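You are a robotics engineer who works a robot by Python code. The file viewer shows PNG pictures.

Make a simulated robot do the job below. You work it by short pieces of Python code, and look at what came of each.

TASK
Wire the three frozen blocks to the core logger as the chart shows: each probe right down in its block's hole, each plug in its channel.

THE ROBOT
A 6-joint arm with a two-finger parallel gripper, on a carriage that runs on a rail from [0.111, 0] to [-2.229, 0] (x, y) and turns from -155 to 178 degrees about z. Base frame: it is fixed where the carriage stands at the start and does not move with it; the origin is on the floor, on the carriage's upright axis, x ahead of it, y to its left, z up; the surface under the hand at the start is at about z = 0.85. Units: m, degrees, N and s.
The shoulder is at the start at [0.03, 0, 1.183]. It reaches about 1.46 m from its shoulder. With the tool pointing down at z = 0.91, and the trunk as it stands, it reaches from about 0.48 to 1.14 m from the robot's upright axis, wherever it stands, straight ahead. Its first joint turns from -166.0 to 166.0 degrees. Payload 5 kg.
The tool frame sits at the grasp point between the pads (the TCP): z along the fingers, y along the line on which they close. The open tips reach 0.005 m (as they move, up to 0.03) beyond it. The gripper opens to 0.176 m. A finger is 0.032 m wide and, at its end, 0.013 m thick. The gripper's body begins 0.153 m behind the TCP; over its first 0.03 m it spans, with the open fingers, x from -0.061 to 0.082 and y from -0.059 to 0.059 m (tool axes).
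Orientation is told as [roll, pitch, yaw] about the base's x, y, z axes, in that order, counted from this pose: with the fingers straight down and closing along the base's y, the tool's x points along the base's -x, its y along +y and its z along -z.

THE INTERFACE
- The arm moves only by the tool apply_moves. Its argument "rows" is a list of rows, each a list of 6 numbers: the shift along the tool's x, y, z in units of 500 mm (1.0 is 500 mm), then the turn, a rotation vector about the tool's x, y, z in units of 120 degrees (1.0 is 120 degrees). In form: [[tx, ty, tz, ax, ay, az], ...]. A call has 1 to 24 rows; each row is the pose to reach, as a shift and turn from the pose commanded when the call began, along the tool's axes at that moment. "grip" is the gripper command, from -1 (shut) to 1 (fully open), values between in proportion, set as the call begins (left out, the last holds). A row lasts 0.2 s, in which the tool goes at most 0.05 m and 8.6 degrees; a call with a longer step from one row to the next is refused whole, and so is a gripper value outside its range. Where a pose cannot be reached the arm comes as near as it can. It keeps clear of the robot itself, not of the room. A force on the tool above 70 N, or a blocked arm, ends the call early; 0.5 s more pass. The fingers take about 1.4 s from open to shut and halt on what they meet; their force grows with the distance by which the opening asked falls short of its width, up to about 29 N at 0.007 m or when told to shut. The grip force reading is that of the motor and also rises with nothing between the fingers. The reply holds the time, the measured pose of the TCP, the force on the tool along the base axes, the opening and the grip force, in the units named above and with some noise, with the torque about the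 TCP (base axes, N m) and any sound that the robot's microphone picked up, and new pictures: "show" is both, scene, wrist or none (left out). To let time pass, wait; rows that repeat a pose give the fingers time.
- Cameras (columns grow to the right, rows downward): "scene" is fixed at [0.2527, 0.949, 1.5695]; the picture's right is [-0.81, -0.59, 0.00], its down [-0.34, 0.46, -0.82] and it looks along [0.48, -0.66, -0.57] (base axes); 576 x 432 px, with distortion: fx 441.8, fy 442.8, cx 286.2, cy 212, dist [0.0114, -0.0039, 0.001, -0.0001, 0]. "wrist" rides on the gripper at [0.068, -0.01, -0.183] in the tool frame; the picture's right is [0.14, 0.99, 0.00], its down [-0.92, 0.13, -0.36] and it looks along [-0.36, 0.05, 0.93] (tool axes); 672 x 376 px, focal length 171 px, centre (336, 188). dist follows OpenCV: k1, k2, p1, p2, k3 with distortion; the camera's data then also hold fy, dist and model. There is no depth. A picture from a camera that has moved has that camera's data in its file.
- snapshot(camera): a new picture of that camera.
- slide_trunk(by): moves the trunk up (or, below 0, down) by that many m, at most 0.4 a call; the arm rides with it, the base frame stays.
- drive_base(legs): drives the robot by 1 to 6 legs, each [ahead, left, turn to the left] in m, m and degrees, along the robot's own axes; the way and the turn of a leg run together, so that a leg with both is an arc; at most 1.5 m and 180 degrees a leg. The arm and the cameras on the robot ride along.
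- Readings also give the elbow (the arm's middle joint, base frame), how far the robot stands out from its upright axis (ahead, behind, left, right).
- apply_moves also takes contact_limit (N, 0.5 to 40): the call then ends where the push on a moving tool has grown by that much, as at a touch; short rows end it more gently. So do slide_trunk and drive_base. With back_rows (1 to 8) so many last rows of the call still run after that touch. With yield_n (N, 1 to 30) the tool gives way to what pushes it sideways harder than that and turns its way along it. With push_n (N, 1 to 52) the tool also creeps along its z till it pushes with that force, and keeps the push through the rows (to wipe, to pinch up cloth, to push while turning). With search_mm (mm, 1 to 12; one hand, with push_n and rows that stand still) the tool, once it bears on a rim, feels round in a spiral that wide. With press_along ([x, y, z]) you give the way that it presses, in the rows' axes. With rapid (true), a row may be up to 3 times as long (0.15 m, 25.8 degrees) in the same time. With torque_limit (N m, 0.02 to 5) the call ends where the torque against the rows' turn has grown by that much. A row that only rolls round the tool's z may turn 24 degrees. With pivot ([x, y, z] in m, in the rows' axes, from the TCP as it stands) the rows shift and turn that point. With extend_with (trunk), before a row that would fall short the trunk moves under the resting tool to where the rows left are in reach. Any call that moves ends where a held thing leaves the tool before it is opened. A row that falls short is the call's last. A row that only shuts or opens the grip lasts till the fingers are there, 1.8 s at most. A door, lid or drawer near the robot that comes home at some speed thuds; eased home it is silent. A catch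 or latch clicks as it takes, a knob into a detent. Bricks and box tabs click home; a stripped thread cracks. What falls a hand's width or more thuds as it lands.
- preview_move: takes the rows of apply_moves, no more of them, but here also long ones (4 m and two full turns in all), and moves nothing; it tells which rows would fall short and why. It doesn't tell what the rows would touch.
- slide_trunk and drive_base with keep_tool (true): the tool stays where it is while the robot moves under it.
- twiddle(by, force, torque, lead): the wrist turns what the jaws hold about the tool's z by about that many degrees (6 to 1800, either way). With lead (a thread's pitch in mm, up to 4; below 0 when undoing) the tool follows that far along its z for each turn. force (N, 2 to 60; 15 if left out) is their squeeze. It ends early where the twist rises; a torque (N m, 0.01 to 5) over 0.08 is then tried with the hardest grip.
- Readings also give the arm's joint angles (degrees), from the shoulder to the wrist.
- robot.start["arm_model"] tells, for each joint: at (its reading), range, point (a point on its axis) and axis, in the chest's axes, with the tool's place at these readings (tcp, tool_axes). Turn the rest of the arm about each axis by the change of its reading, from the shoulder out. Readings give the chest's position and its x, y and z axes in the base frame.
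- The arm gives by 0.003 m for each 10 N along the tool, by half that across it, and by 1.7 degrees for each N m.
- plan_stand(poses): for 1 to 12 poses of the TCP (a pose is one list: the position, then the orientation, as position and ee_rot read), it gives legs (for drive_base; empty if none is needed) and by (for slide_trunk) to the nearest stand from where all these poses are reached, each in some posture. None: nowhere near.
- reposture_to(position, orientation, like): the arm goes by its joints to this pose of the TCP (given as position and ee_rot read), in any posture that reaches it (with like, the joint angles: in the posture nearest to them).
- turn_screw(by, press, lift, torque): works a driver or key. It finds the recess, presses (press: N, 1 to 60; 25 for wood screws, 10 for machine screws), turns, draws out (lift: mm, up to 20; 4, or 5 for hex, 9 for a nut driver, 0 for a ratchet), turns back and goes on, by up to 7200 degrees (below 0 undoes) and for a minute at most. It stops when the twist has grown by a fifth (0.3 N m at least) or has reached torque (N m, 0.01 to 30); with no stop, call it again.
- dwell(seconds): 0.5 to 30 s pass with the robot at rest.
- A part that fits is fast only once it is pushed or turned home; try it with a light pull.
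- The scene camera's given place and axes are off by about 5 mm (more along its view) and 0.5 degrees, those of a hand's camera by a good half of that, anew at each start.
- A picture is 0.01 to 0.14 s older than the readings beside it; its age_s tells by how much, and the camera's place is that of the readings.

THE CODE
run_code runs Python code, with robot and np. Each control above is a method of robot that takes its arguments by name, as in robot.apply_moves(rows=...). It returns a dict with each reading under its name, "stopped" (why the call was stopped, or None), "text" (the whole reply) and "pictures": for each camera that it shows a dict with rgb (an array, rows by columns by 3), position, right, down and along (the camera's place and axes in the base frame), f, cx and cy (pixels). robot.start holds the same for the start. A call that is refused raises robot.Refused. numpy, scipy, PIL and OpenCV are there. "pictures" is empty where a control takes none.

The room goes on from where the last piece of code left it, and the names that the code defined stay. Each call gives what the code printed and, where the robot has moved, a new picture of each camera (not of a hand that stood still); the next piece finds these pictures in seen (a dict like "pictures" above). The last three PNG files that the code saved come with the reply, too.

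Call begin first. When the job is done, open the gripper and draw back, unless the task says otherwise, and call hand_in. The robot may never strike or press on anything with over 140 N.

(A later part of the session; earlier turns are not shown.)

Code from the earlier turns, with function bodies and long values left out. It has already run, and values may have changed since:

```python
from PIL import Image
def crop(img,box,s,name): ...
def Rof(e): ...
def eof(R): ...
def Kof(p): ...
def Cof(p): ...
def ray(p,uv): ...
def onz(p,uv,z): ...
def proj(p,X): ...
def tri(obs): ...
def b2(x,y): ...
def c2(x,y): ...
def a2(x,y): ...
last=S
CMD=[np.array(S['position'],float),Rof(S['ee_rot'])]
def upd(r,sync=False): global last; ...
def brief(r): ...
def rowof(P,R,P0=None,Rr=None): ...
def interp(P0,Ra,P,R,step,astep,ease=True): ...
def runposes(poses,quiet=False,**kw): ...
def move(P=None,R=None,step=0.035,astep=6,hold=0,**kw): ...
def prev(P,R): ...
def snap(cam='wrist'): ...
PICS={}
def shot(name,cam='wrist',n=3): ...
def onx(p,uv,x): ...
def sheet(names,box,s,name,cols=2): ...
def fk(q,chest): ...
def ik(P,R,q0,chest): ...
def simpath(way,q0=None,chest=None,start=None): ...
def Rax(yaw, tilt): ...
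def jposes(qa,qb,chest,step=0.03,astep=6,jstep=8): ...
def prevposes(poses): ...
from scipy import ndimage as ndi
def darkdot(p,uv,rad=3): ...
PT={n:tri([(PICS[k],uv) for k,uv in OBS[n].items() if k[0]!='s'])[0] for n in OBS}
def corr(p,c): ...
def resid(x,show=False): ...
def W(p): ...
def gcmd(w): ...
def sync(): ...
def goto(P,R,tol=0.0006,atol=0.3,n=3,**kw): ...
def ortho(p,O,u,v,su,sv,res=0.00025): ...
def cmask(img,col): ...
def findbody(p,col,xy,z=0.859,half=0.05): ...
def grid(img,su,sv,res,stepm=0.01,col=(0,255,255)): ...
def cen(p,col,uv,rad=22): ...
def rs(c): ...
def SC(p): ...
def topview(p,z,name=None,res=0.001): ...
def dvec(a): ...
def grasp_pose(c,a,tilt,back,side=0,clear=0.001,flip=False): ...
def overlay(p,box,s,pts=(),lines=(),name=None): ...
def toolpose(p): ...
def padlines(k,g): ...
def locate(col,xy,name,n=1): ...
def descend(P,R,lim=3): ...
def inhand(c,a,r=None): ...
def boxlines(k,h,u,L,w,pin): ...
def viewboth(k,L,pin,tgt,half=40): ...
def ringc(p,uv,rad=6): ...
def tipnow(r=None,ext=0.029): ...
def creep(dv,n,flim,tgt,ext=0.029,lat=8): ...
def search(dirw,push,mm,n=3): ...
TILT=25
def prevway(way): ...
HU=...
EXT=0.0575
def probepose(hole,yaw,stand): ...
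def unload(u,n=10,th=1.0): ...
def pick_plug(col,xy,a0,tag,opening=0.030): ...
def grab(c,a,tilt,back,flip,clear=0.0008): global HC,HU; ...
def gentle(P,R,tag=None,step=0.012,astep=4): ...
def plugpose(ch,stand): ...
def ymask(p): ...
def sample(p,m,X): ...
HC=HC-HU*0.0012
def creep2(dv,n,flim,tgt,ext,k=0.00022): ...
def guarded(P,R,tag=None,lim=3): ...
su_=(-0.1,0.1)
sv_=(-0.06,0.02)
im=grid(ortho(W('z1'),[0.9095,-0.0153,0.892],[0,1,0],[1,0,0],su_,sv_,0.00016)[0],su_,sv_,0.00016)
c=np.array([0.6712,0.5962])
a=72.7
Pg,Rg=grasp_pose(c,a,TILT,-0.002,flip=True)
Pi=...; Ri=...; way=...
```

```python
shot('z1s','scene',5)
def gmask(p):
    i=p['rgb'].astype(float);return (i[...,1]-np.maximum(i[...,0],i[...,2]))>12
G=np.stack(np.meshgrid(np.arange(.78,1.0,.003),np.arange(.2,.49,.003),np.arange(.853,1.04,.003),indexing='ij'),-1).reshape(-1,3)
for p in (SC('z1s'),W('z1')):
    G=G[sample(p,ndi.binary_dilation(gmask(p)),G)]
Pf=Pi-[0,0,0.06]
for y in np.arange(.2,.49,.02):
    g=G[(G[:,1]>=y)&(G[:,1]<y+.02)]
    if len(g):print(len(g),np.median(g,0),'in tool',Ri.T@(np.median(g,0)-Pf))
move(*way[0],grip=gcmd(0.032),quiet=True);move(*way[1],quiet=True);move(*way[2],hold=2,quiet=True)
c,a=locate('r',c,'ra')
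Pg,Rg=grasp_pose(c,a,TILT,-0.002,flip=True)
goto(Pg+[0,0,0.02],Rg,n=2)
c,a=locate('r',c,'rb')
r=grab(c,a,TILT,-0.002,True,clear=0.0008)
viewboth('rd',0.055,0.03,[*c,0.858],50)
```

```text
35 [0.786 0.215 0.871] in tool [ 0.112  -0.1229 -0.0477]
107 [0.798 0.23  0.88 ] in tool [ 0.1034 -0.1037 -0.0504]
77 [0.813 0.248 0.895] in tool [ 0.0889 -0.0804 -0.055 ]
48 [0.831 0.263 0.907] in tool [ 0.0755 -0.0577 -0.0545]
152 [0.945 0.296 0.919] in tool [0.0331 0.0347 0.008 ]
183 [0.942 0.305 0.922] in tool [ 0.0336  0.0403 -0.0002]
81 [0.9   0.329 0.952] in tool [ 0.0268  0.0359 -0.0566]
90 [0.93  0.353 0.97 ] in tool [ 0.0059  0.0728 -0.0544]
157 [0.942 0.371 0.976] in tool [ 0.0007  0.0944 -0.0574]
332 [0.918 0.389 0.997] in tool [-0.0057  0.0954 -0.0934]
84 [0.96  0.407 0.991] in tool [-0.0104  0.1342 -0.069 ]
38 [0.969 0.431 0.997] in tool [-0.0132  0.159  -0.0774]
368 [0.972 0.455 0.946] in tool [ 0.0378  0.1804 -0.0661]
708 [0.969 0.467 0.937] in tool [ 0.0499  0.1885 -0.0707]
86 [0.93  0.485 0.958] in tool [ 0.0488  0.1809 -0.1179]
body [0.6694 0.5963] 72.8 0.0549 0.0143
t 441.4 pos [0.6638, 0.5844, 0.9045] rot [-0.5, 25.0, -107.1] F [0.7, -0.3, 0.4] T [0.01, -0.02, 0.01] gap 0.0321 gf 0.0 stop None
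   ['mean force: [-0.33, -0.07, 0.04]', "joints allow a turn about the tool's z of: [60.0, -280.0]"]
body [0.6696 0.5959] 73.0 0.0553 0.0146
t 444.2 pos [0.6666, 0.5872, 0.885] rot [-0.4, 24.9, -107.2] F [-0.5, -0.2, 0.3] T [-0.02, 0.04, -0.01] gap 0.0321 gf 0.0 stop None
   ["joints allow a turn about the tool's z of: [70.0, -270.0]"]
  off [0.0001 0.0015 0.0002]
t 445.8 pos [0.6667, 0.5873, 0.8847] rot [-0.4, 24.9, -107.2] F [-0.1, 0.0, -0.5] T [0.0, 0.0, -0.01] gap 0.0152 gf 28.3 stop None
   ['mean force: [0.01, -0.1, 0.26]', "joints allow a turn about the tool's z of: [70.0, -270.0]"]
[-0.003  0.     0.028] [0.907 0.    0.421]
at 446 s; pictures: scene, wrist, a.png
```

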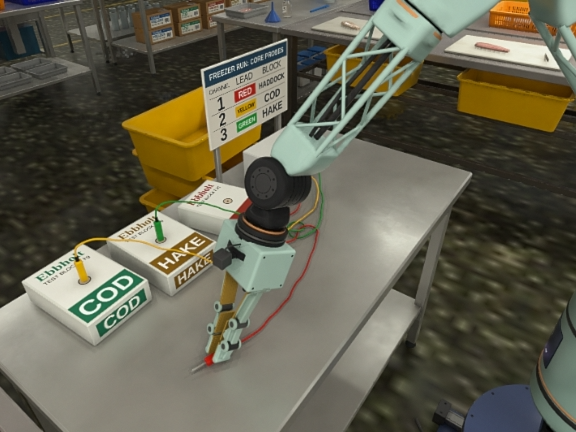

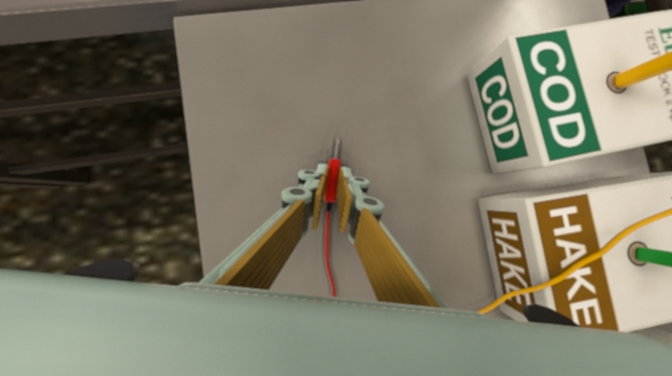

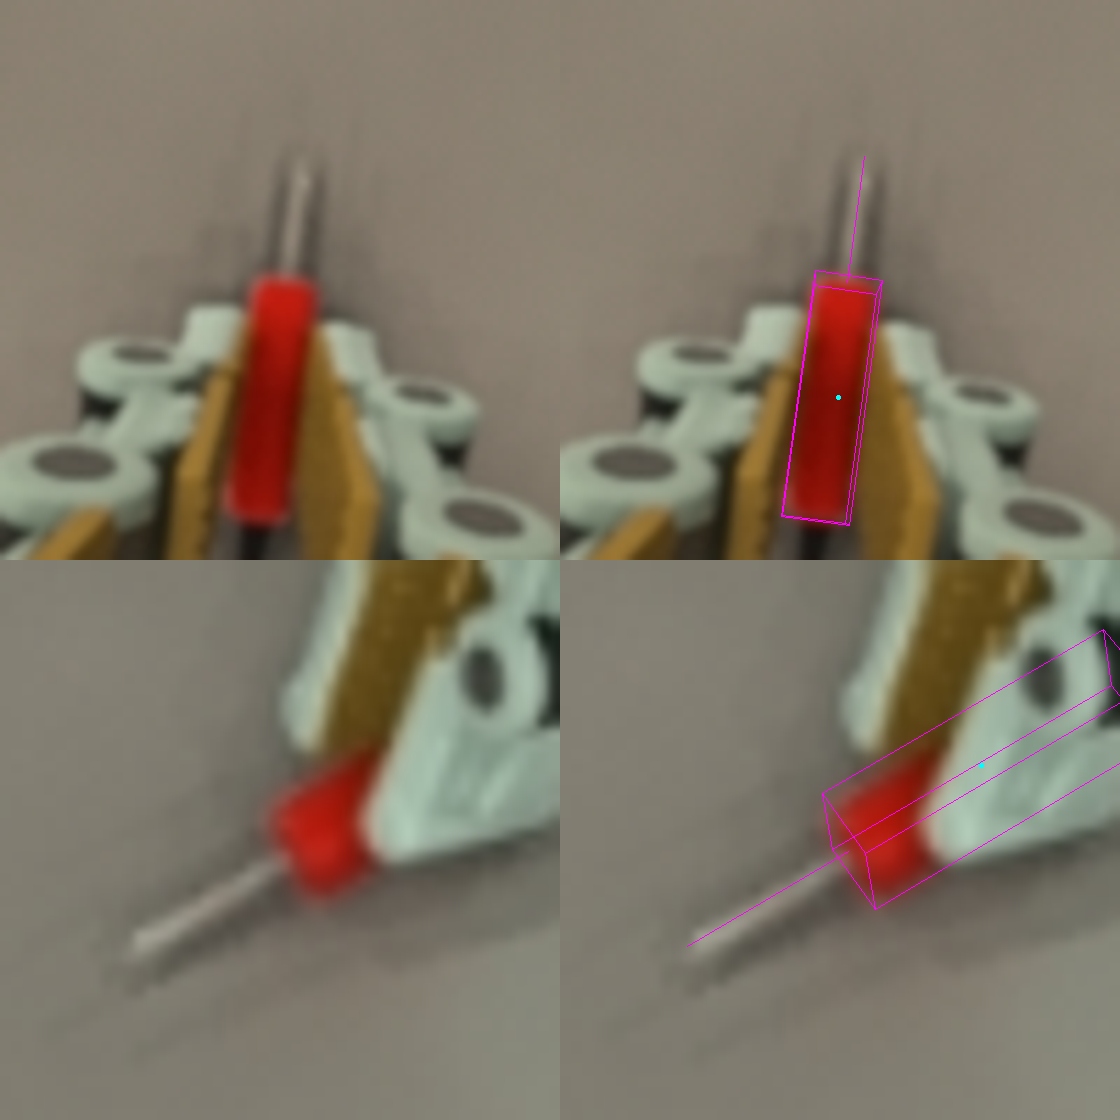

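```python
HC=HC-HU*0.001
gentle(CMD[0]+[0,-0.02,0.11],CMD[1],step=0.02)
gentle([0.71,0.40,1.06],Rax(-70,8),'d1',step=0.02,astep=5)
gentle([0.83,0.29,1.07],Rax(-48,45),'d2',step=0.016,astep=5)
P,R=probepose(PT['had'],-33,0.05)
gentle(P+[-0.008,0,0],R,step=0.012)
P,R=probepose(PT['had'],-33,0.012)
prevposes(interp(CMD[0],CMD[1],P-[0,0,0.045],R,0.005,3))
move(P,R,step=0.008,quiet=True)
goto(P,R,n=2);print(last['joint angles'])
sheet(['d1s','d2s'],(130,130,400,400),2.6,'b.png')
viewboth('r1',0.055,0.03,PT['had'],60)
```

```text
[0.6662, 0.5658, 0.9947] [-0.4, 24.9, -107.2] meanF [-0.55, 0.06, 0.11] None 
[0.7109, 0.3981, 1.0602] [-0.2, -7.6, -69.5] meanF [0.23, -0.46, 0.19] None 
[0.8327, 0.2885, 1.0681] [-0.2, -44.6, -47.6] meanF [0.56, -0.24, -0.35] None 
[0.9239, 0.2636, 1.0243] [0.1, -64.5, -33.0] meanF [0.31, -0.4, -0.37] None 
17 every row is in reach
t 459.3 pos [0.9288, 0.2624, 0.9873] rot [-0.4, -65.0, -32.7] F [-0.9, 0.1, -0.6] T [-0.01, 0.02, 0.01] gap 0.0148 gf 28.6 stop None
   ['mean force: [-0.31, 0.11, -0.19]', "joints allow a turn about the tool's z of: [30.0, -310.0]"]
[-33.5, 43.4, 0.0, 103.4, -94.7, 56.7, 142.8]
at 459 s; pictures: scene, wrist, b.png, a.png
```

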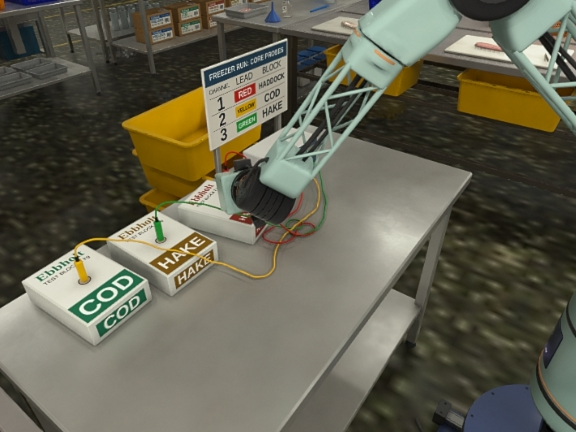

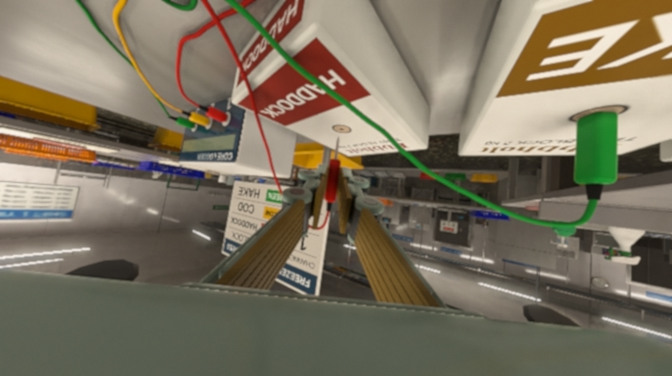

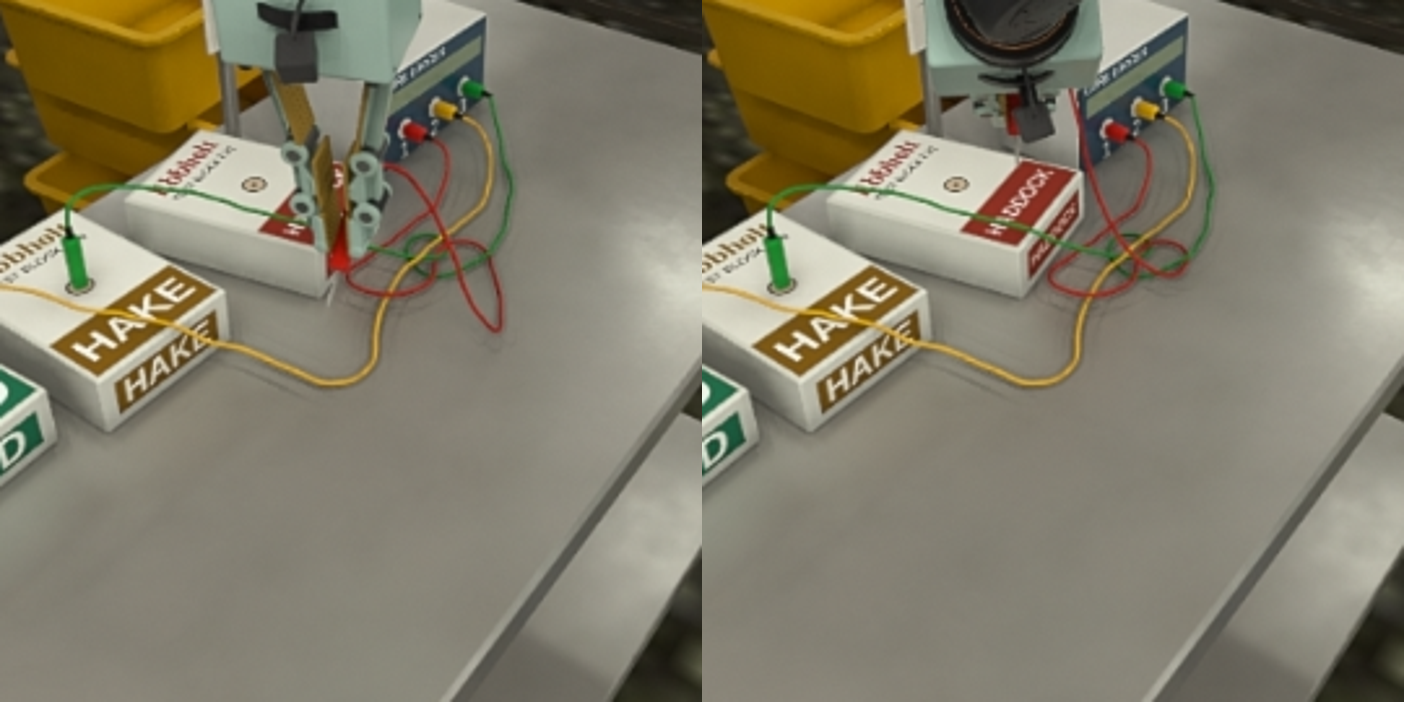

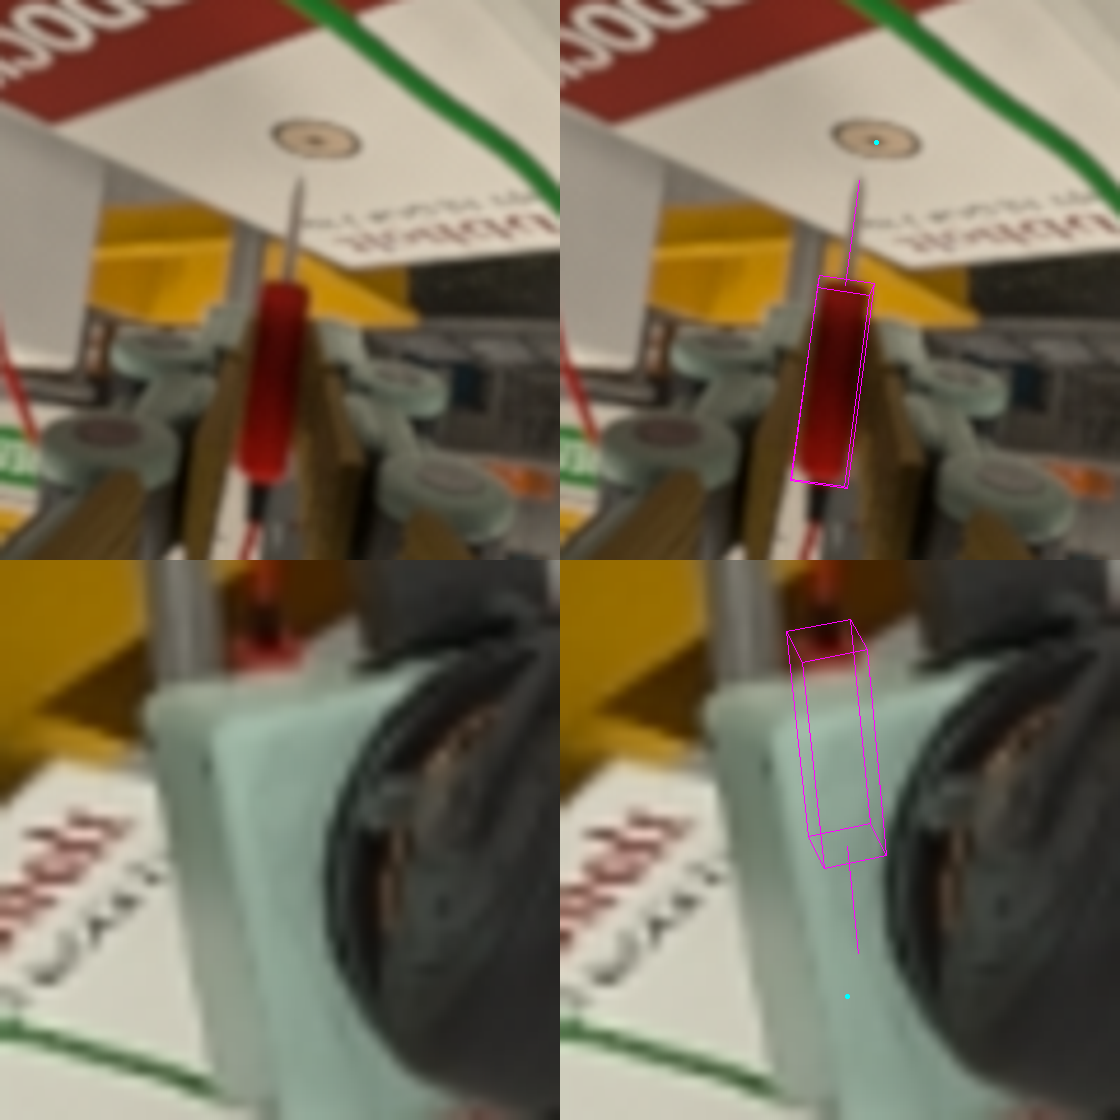

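```python
def visoff(k,hole):
    p=W(k);P0,Rt=toolpose(PICS[k]);tip=P0+Rt@(HC+HU*EXT);o=darkdot(p,proj(p,hole)[0],2)
    o_,v=ray(p,o[0]);hz=o_+v*((hole-o_)@v)
    print('tip-hole(model) mm',(tip-hole)*1000,'seen hole - model',(hz-hole)*1000,'side',(hz-tip)@Rt[:,1]*1000);return (hz-tip)@Rt[:,1],Rt[:,1],tip
sd,Y,tip=visoff('r1',PT['had'])
fw=np.array([np.cos(np.radians(-33)),np.sin(np.radians(-33)),0])
move(CMD[0]+Y*sd+fw*((PT['had']-tip)@fw+0.0005)+[0,0,-0.006],step=0.003,hold=3)
viewboth('r1b',0.055,0.03,PT['had'],50);visoff('r1b',PT['had'])
```

```text
tip-hole(model) mm [-2.6723 -2.1807 12.1941] seen hole - model [-0.1572 -0.2311 -0.0386] side 3.055525036134341
t 460.6 pos [0.9309, 0.263, 0.9813] rot [-0.4, -65.1, -32.7] F [-0.7, 0.2, 0.1] T [0.01, -0.01, 0.0] gap 0.0148 gf 29.0 stop None
   ['mean force: [-0.03, -0.05, -0.47]', "joints allow a turn about the tool's z of: [30.0, -310.0]"]
tip-hole(model) mm [ 0.3093 -0.2549  6.041 ] seen hole - model [-0.0073  0.1319 -0.1894] side 0.16917809115718976
at 461 s; pictures: scene, wrist, a.png
```

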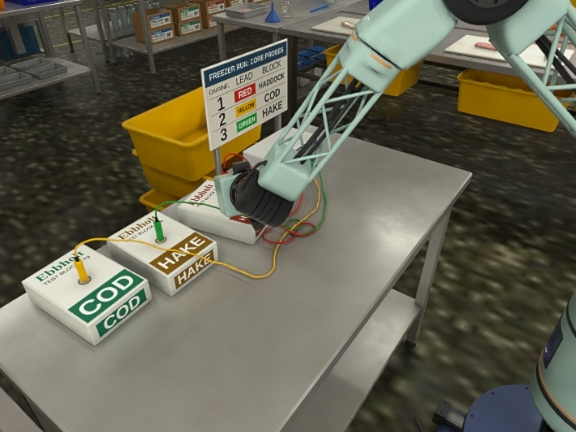

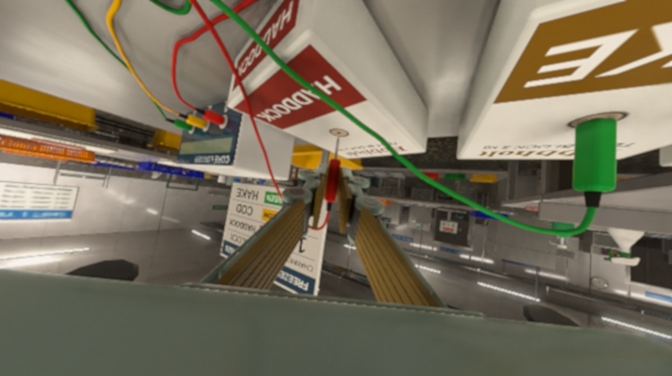

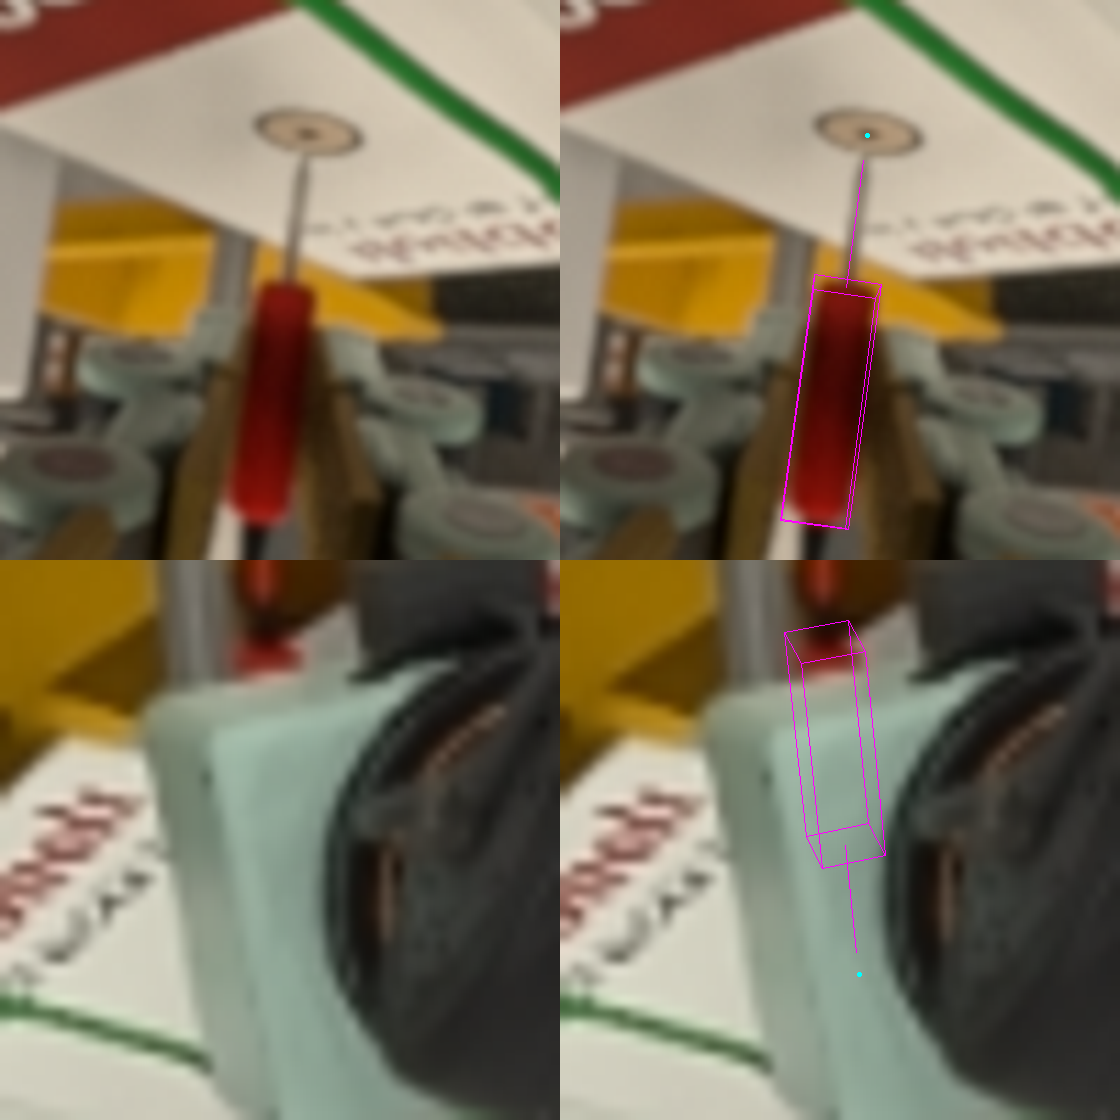

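```python
r=creep2([0,0,-0.002],8,3,PT['had'],EXT)
depth=-(tipnow(None,EXT)-PT['had'])[2]
if depth>0.007 and not r['stopped']:
    r=creep2([0,0,-0.002],15,13,PT['had'],EXT)
viewboth('r3',0.055,0.03,PT['had'],50)
```

```text
tip-tgt mm [2.4 0.8 4.5] F [ 0.45  0.03 -0.62] T [0.02, 0.04, 0.02]  
tip-tgt mm [ 1.4 -0.5  3.3] F [ 0.16  0.05 -0.18] T [0.03, 0.03, -0.02]  
tip-tgt mm [2.4 2.4 0.8] F [ 0.36 -0.04 -0.32] T [-0.03, -0.02, 0.01]  
tip-tgt mm [ 0.5  1.  -2.7] F [-0.39  0.03 -0.27] T [0.01, 0.01, 0.0]  
tip-tgt mm [-0.6  0.7 -3.1] F [-0.57  0.37  0.19] T [0.03, 0.08, -0.02]  
tip-tgt mm [ 0.6  0.4 -5.2] F [-0.9   0.39  0.17] T [0.08, 0.05, 0.02]  
tip-tgt mm [ 1.1  1.2 -8. ] F [-0.62  0.82 -0.04] T [0.04, -0.02, -0.01]  
tip-tgt mm [ 0.   0.5 -9.9] F [-0.41  0.26  0.71] T [-0.03, -0.02, 0.01]  
tip-tgt mm [  0.8   0.5 -11.5] F [0.07 0.45 2.71] T [-0.11, 0.1, -0.07]  
tip-tgt mm [  0.5   0.4 -12.6] F [-0.63 -0.3   1.68] T [-0.07, 0.07, -0.06]  
tip-tgt mm [ -0.5   1.3 -14.7] F [-2.13 -2.19  2.51] T [-0.14, 0.05, -0.06]  
tip-tgt mm [  0.9   0.6 -17.3] F [0.24 0.77 2.84] T [-0.03, -0.03, -0.1]  
tip-tgt mm [  0.5   1.1 -16.9] F [-1.19  0.99  4.25] T [0.02, -0.07, 0.03]  
tip-tgt mm [  1.2   0.7 -19.6] F [1.33 1.68 7.1 ] T [0.01, -0.15, -0.03]  
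tip-tgt mm [  0.5   0.1 -22.1] F [0.55 0.12 7.69] T [-0.08, -0.13, -0.03]  
tip-tgt mm [  0.4  -0.4 -23.8] F [ 0.16 -0.08  6.61] T [-0.1, -0.18, 0.01]  
tip-tgt mm [  0.8  -0.  -25.4] F [ 0.1  -0.08  6.72] T [-0.12, -0.18, 0.0]  
tip-tgt mm [  0.2   0.5 -28.3] F [-0.04 -0.07  6.56] T [-0.13, -0.19, -0.01]  
tip-tgt mm [  1.7   0.7 -28.7] F [ 0.06 -0.43  7.18] T [-0.08, -0.2, 0.05]  ['heard: snap']
tip-tgt mm [  1.7   0.7 -28.6] F [ 0.72 -0.5  11.09] T [-0.15, -0.21, 0.04]  
tip-tgt mm [  1.8   0.7 -28.6] F [ 0.79 -0.58 16.35] T [-0.23, -0.29, 0.0]
at 476 s; pictures: scene, wrist, a.png
```

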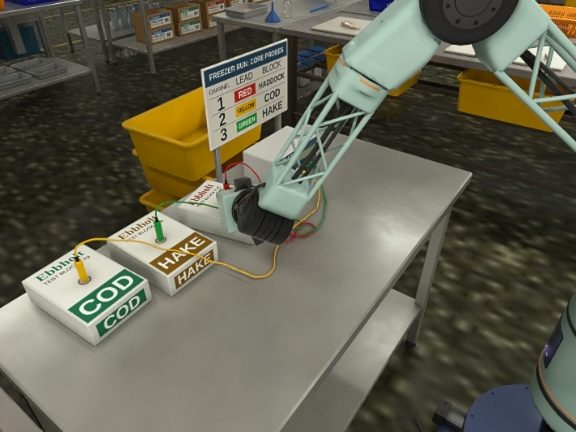

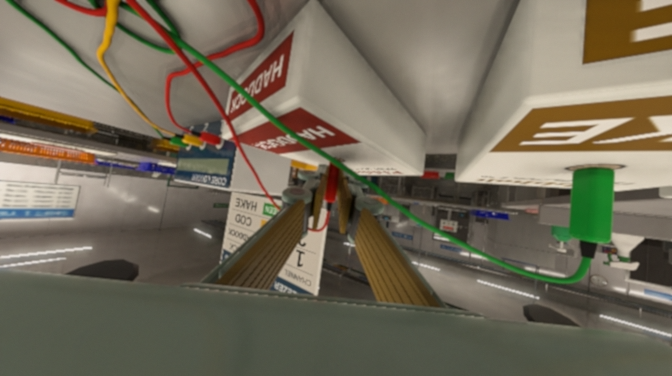

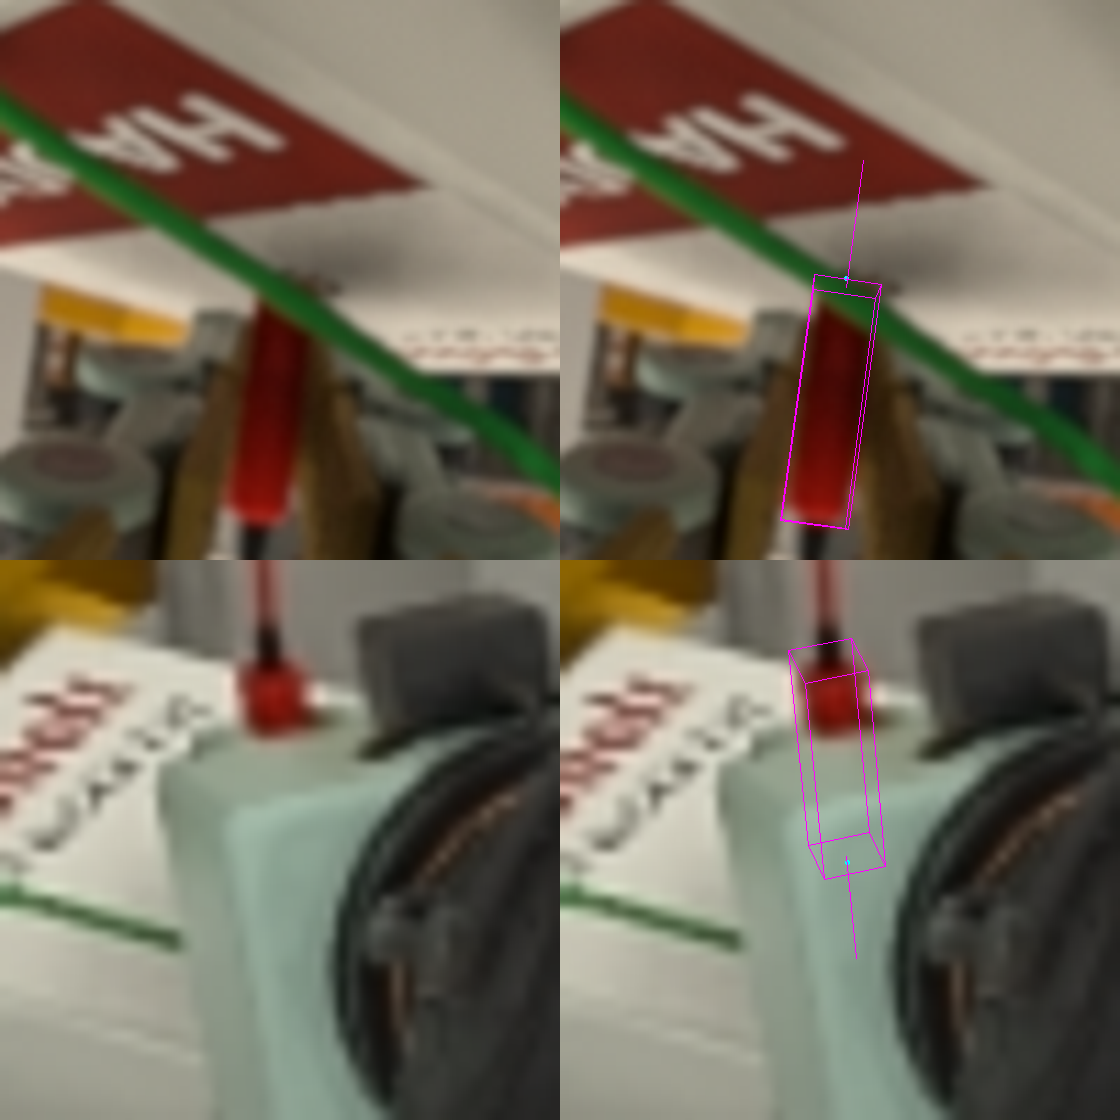

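```python
unload([0,0,1],th=2.5)
move(hold=3,grip=gcmd(0.030))
move(CMD[0]-CMD[1][:,2]*0.035+[0,0,0.012],step=0.008,hold=2)
shot('r5',n=5);crop(PICS['r5']['rgb'],(276,110,396,230),6,'a.png')
move(CMD[0]-CMD[1][:,2]*0.05+[0,0,0.04],step=0.012,hold=2)
shot('r6',n=5)
```

```text
t 478.3 pos [0.9311, 0.2643, 0.9469] rot [-0.2, -65.4, -32.7] F [-0.2, -0.6, 0.9] T [-0.06, -0.09, 0.0] gap 0.0148 gf 28.4 stop None
   ['mean force: [0.32, -0.19, 1.41]', "joints allow a turn about the tool's z of: [20.0, -320.0]"]
t 479.7 pos [0.9311, 0.2643, 0.9469] rot [-0.2, -65.4, -32.7] F [0.5, 0.7, 0.5] T [-0.01, 0.0, -0.02] gap 0.03 gf 0.2 stop None
   ['mean force: [0.1, 0.05, 0.05]', "joints allow a turn about the tool's z of: [20.0, -320.0]"]
t 481.5 pos [0.9038, 0.2823, 0.9722] rot [-0.2, -65.4, -32.7] F [-0.6, 0.8, -0.2] T [0.03, -0.02, 0.01] gap 0.03 gf 0.2 stop None
   ['mean force: [0.0, 0.13, 0.5]', "joints allow a turn about the tool's z of: [20.0, -310.0]"]
t 483.4 pos [0.8656, 0.307, 1.034] rot [-0.2, -65.4, -32.7] F [0.1, -0.5, 0.1] T [-0.01, 0.0, -0.03] gap 0.03 gf 0.2 stop None
   ['mean force: [-0.59, 0.18, 0.37]', "joints allow a turn about the tool's z of: [30.0, -310.0]"]
at 483 s; pictures: scene, wrist, a.png
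```

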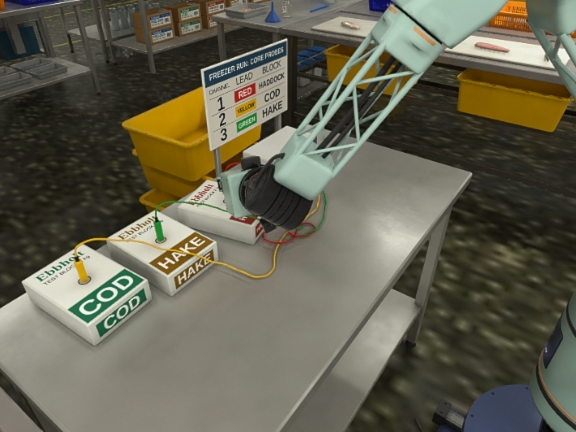

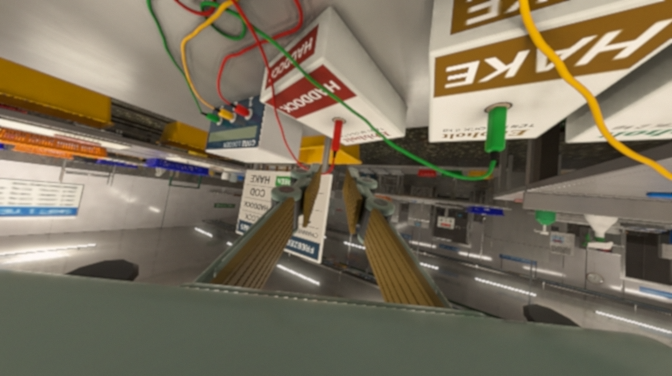

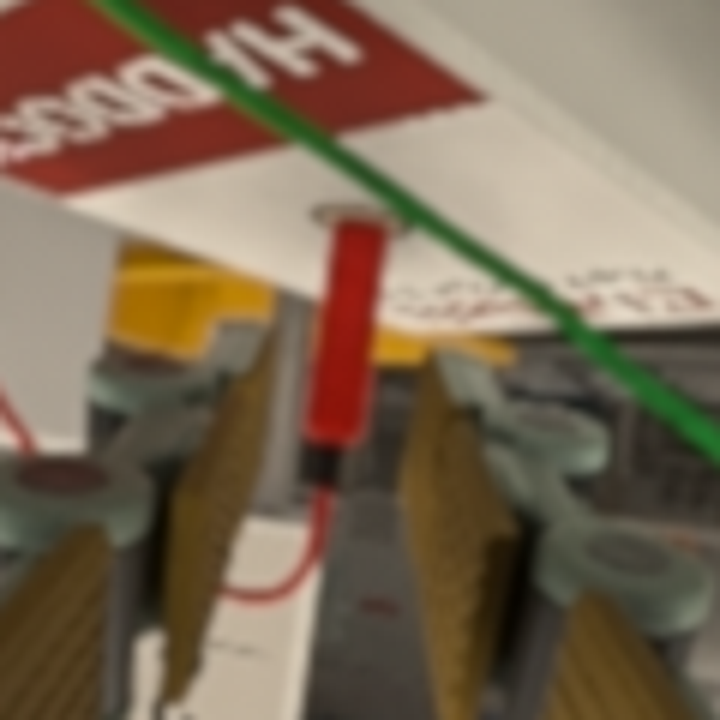

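```python
way=[([0.80,0.30,1.08],Rax(-35,45)),([0.76,0.18,1.08],Rax(-20,5)),([0.84,0.0,1.03],Rax(0,-5))]
simpath(way)
for P,R in way: move(P,R,step=0.03,quiet=True)
sync()
res=[]
for i,(P,t) in enumerate([([0.862,-0.010,0.975],-12),([0.860,-0.02,0.965],-8)]):
    move(P,Rax(0,t),hold=3,grip=1 if i==0 else None,quiet=True) if i==0 else move(P,Rax(0,t),hold=3,quiet=True)
    p=W(shot('z%d'%(i+2),n=10))
    im=ortho(p,[0.9095,-0.0153,0.892],[0,1,0],[1,0,0],(-0.1,0.1),(-0.06,0.02),0.00016)[0];res.append(grid(im,(-0.1,0.1),(-0.06,0.02),0.00016))
    g=im.astype(float).max(2)
    out=[]
    for y in (-0.06,0,0.06):
        x0=int((y+0.1)/0.00016);w=g[int(0.017/0.00016):int(0.034/0.00016),x0-40:x0+40];w=np.clip(65-w,0,None)
        cy,cx=ndi.center_of_mass(w);out.append(round((cy*0.00016+0.017-0.06)*1000,2))
    print('black sleeve centre from the face, mm (green, yellow, red):',out,last['contact_force'])
Image.fromarray(np.vstack(res)).save('a.png')
```

```text
[0.8  0.3  1.08] [ -0. -45. -35.] q [-37.  29. 105. -61.  50. 115.] min|q5| 50.0 max|q4|,|q6| [ 89. 141.] maxstep 8.0 err 0.0
[0.76 0.18 1.08] [  0.  -5. -20.] q [-15.  24.  99.  -4.  53.  37.] min|q5| 43.0 max|q4|,|q6| [ 61. 115.] maxstep 11.0 err 0.0
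[0.84 0.   1.03] [0. 5. 0.] q [-0. 35. 85.  0. 65.  0.] min|q5| 53.0 max|q4|,|q6| [ 4. 37.] maxstep 7.0 err 0.0
black sleeve centre from the face, mm (green, yellow, red): [np.float64(-31.11), np.float64(-31.54), np.float64(-31.43)] [-0.4, -0.7, -0.7]
black sleeve centre from the face, mm (green, yellow, red): [np.float64(-33.21), np.float64(-33.7), np.float64(-33.55)] [0.0, -0.4, 0.0]
at 492 s; pictures: scene, wrist, a.png
```

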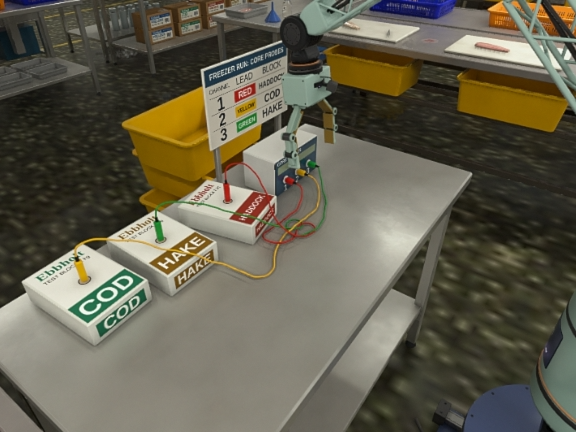

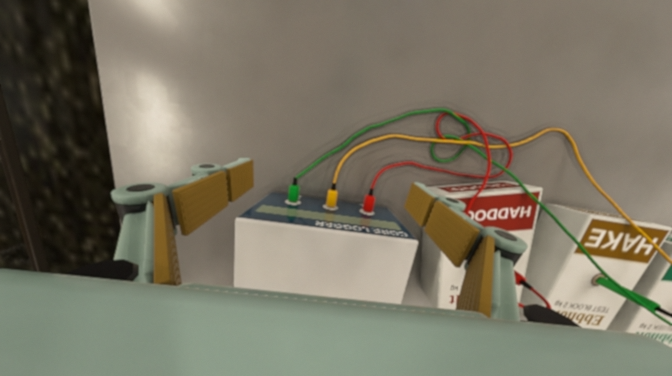

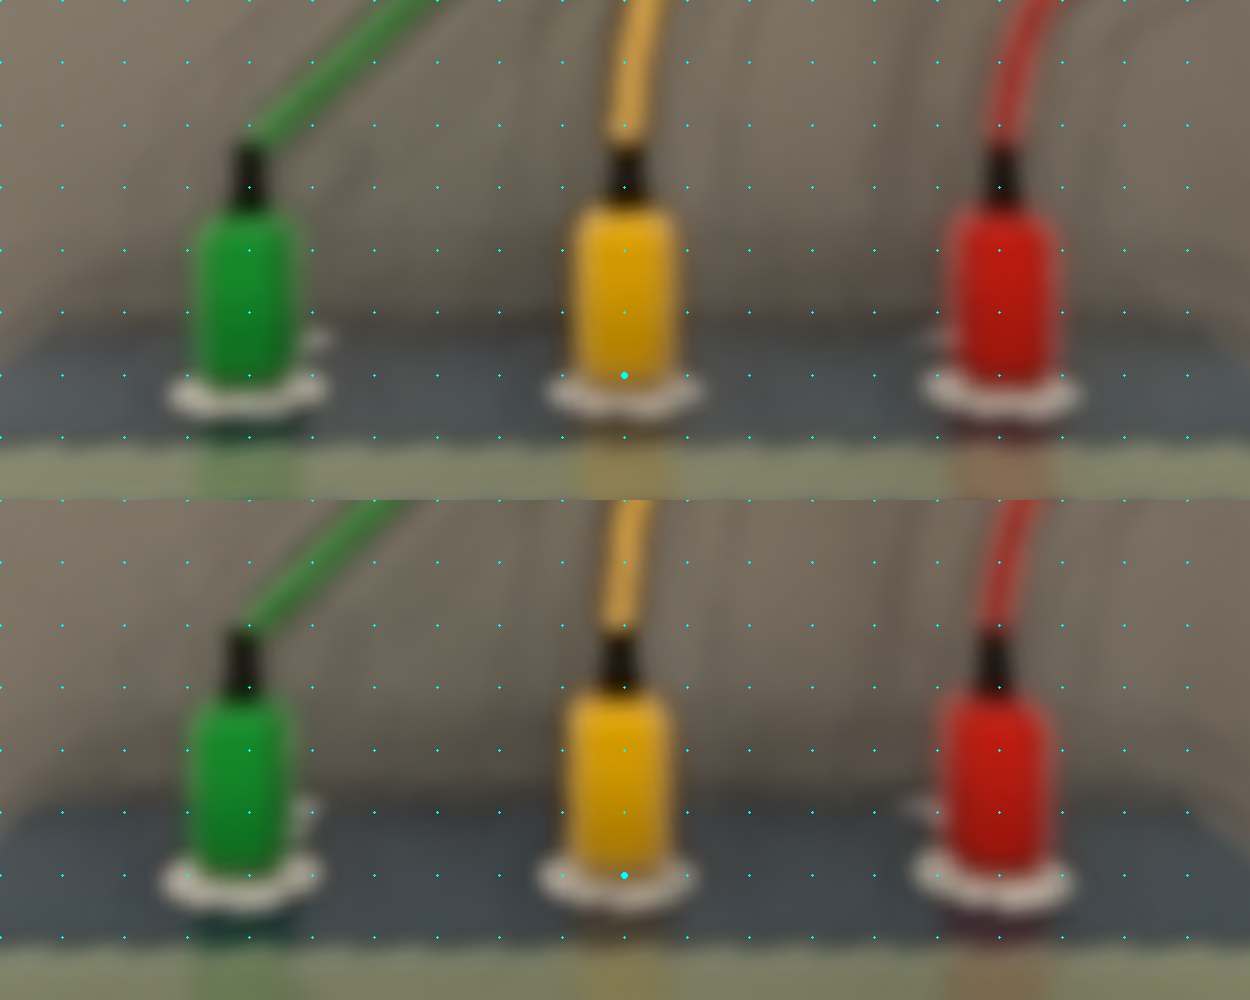

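```python
move([0.78,-0.08,1.08],Rax(0,0),quiet=True)
move([0.72,-0.23,1.22],Rax(0,0),hold=2)
r=robot.dwell(seconds=3);print(r['text'].split('\n')[-3:],r['finger_gap'])
p=SC(shot('fin','scene',10))
crop(p['rgb'],(10,110,350,360),4,'a.png')
ims=[]
for n in ('cod','hake','had'):
    X=PT[n];uv=proj(p,X+[0,0,0.03])[0].astype(int);bx=(uv[0]-22,uv[1]-26,uv[0]+22,uv[1]+26)
    ims.append(np.array(overlay(p,bx,10,[X,X+[0,0,0.055]])))
Image.fromarray(np.hstack(ims)).save('b.png')
d=np.abs(p['rgb'].astype(int)-PICS['s0']['rgb'].astype(int)).clip(0,85)*3
Image.fromarray(d.astype('u1')).resize((1152,864)).save('c.png')
```

```text
t 495.2 pos [0.7183, -0.2297, 1.2191] rot [0.0, -0.1, 0.0] F [-0.3, -0.4, -0.2] T [0.01, 0.01, 0.02] gap 0.1759 gf 0.1 stop None
   ['mean force: [-0.78, -0.86, 0.96]', "joints allow a turn about the tool's z of: [190.0, -150.0]"]
['stands out: [0.779, 2.459, 0.343, 0.349]', 'chest position: [-0.0002, -0.0006, 1.0556]', 'chest axes: [[1.0, 0.0, 0.0], [0.0, 1.0, 0.0], [0.0, 0.0, 1.0]]'] 0.1759
at 498 s; pictures: scene, wrist, a.png, b.png, c.png
```

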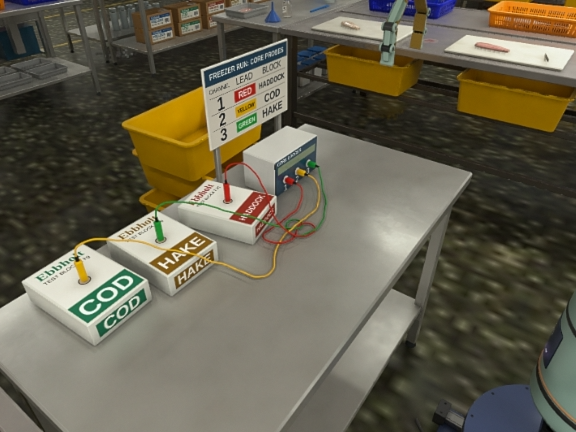

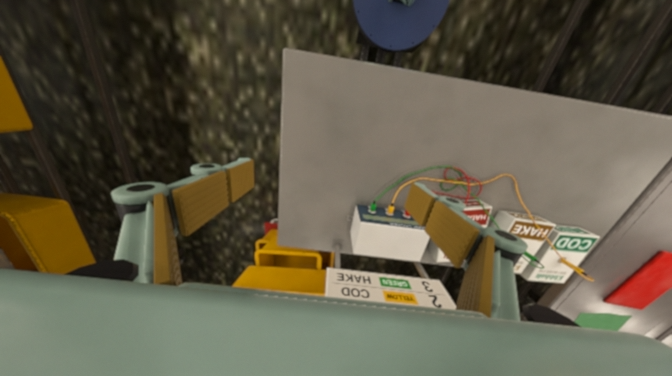

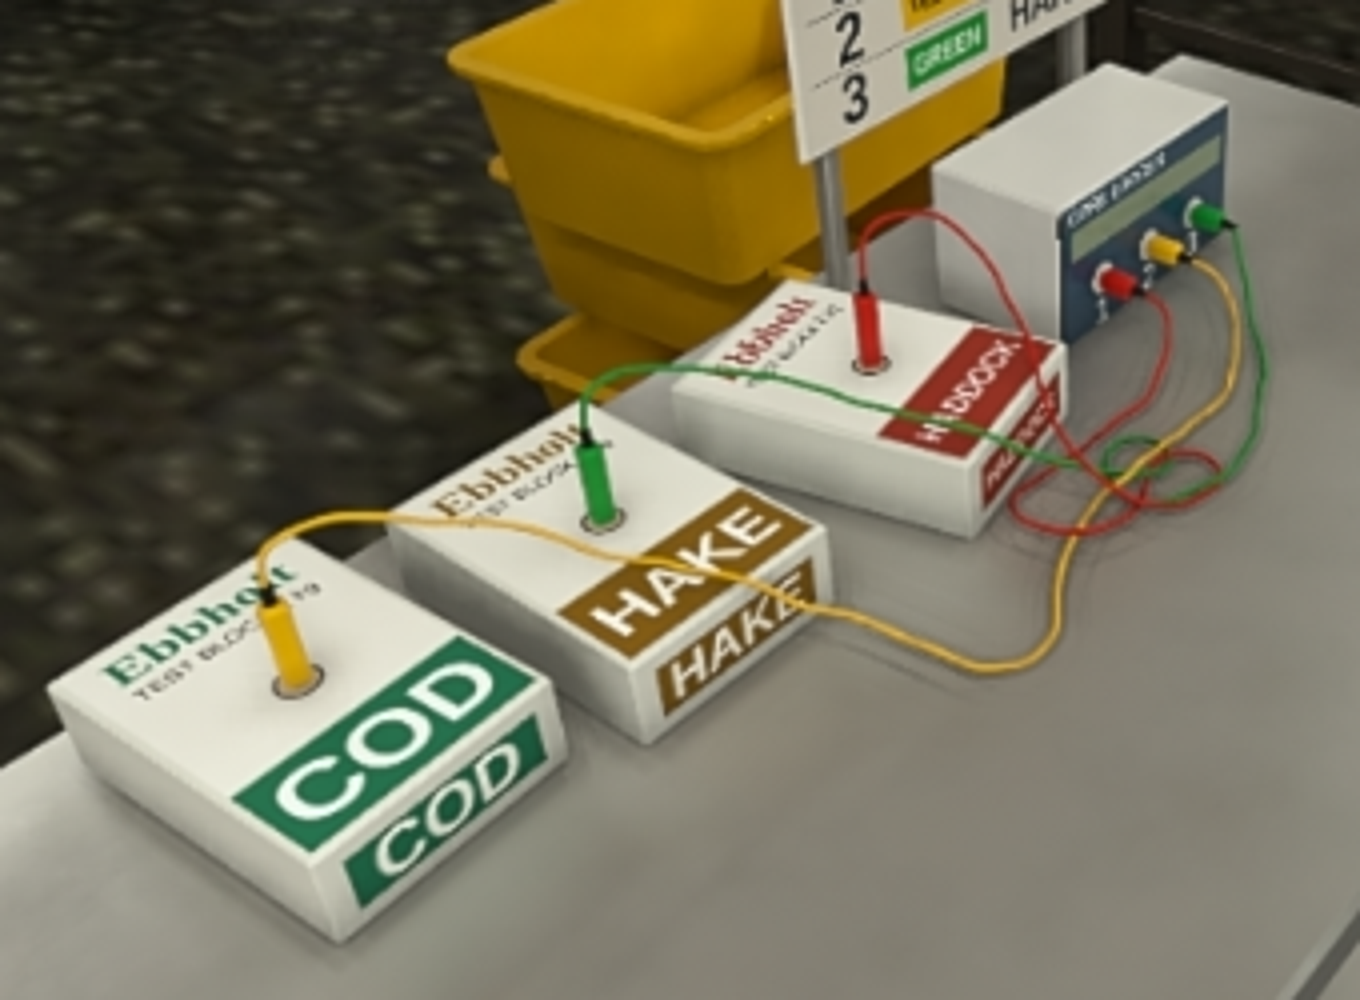

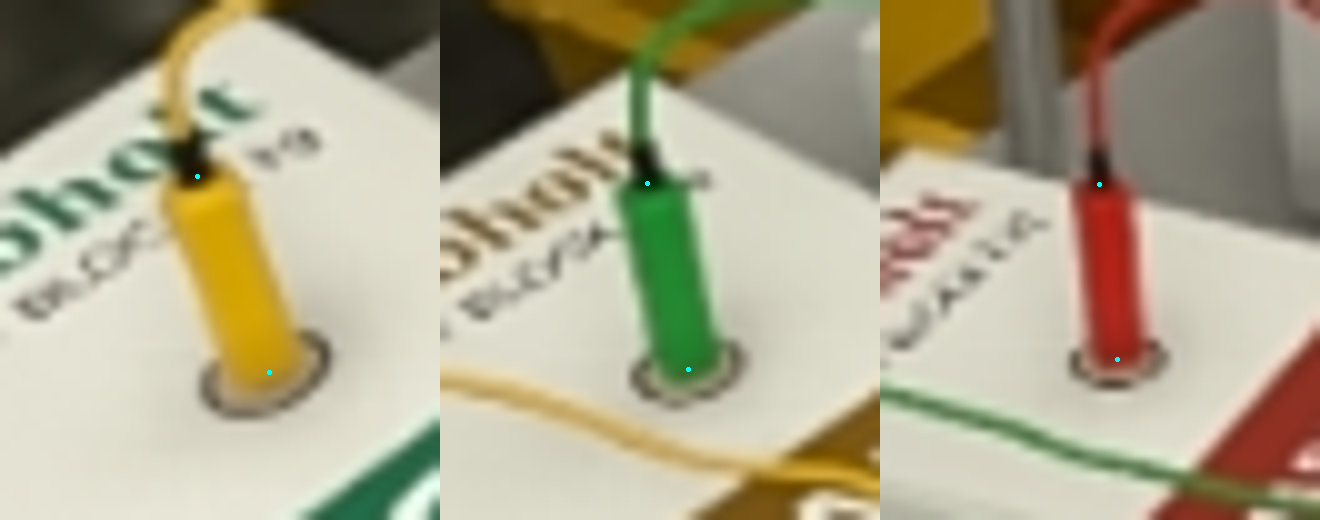

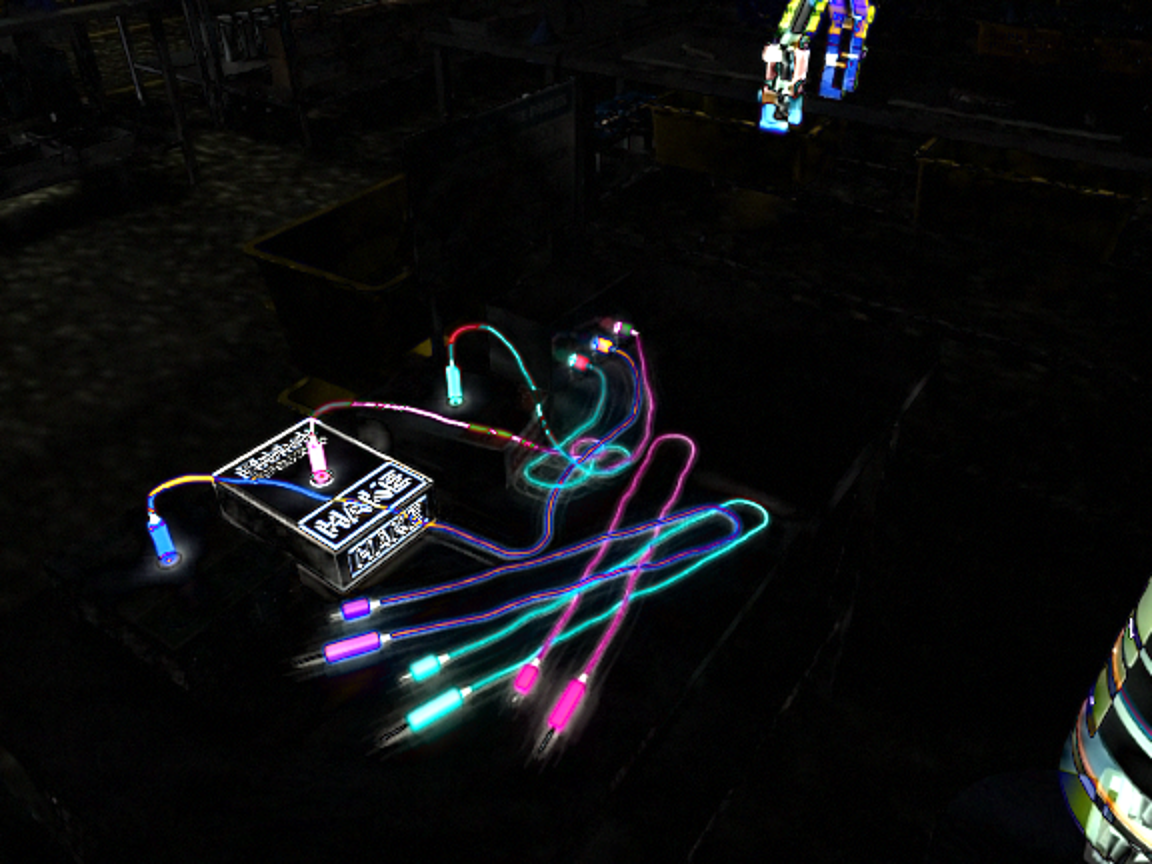

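Request:
hand_in()

```text
Handed in.
```

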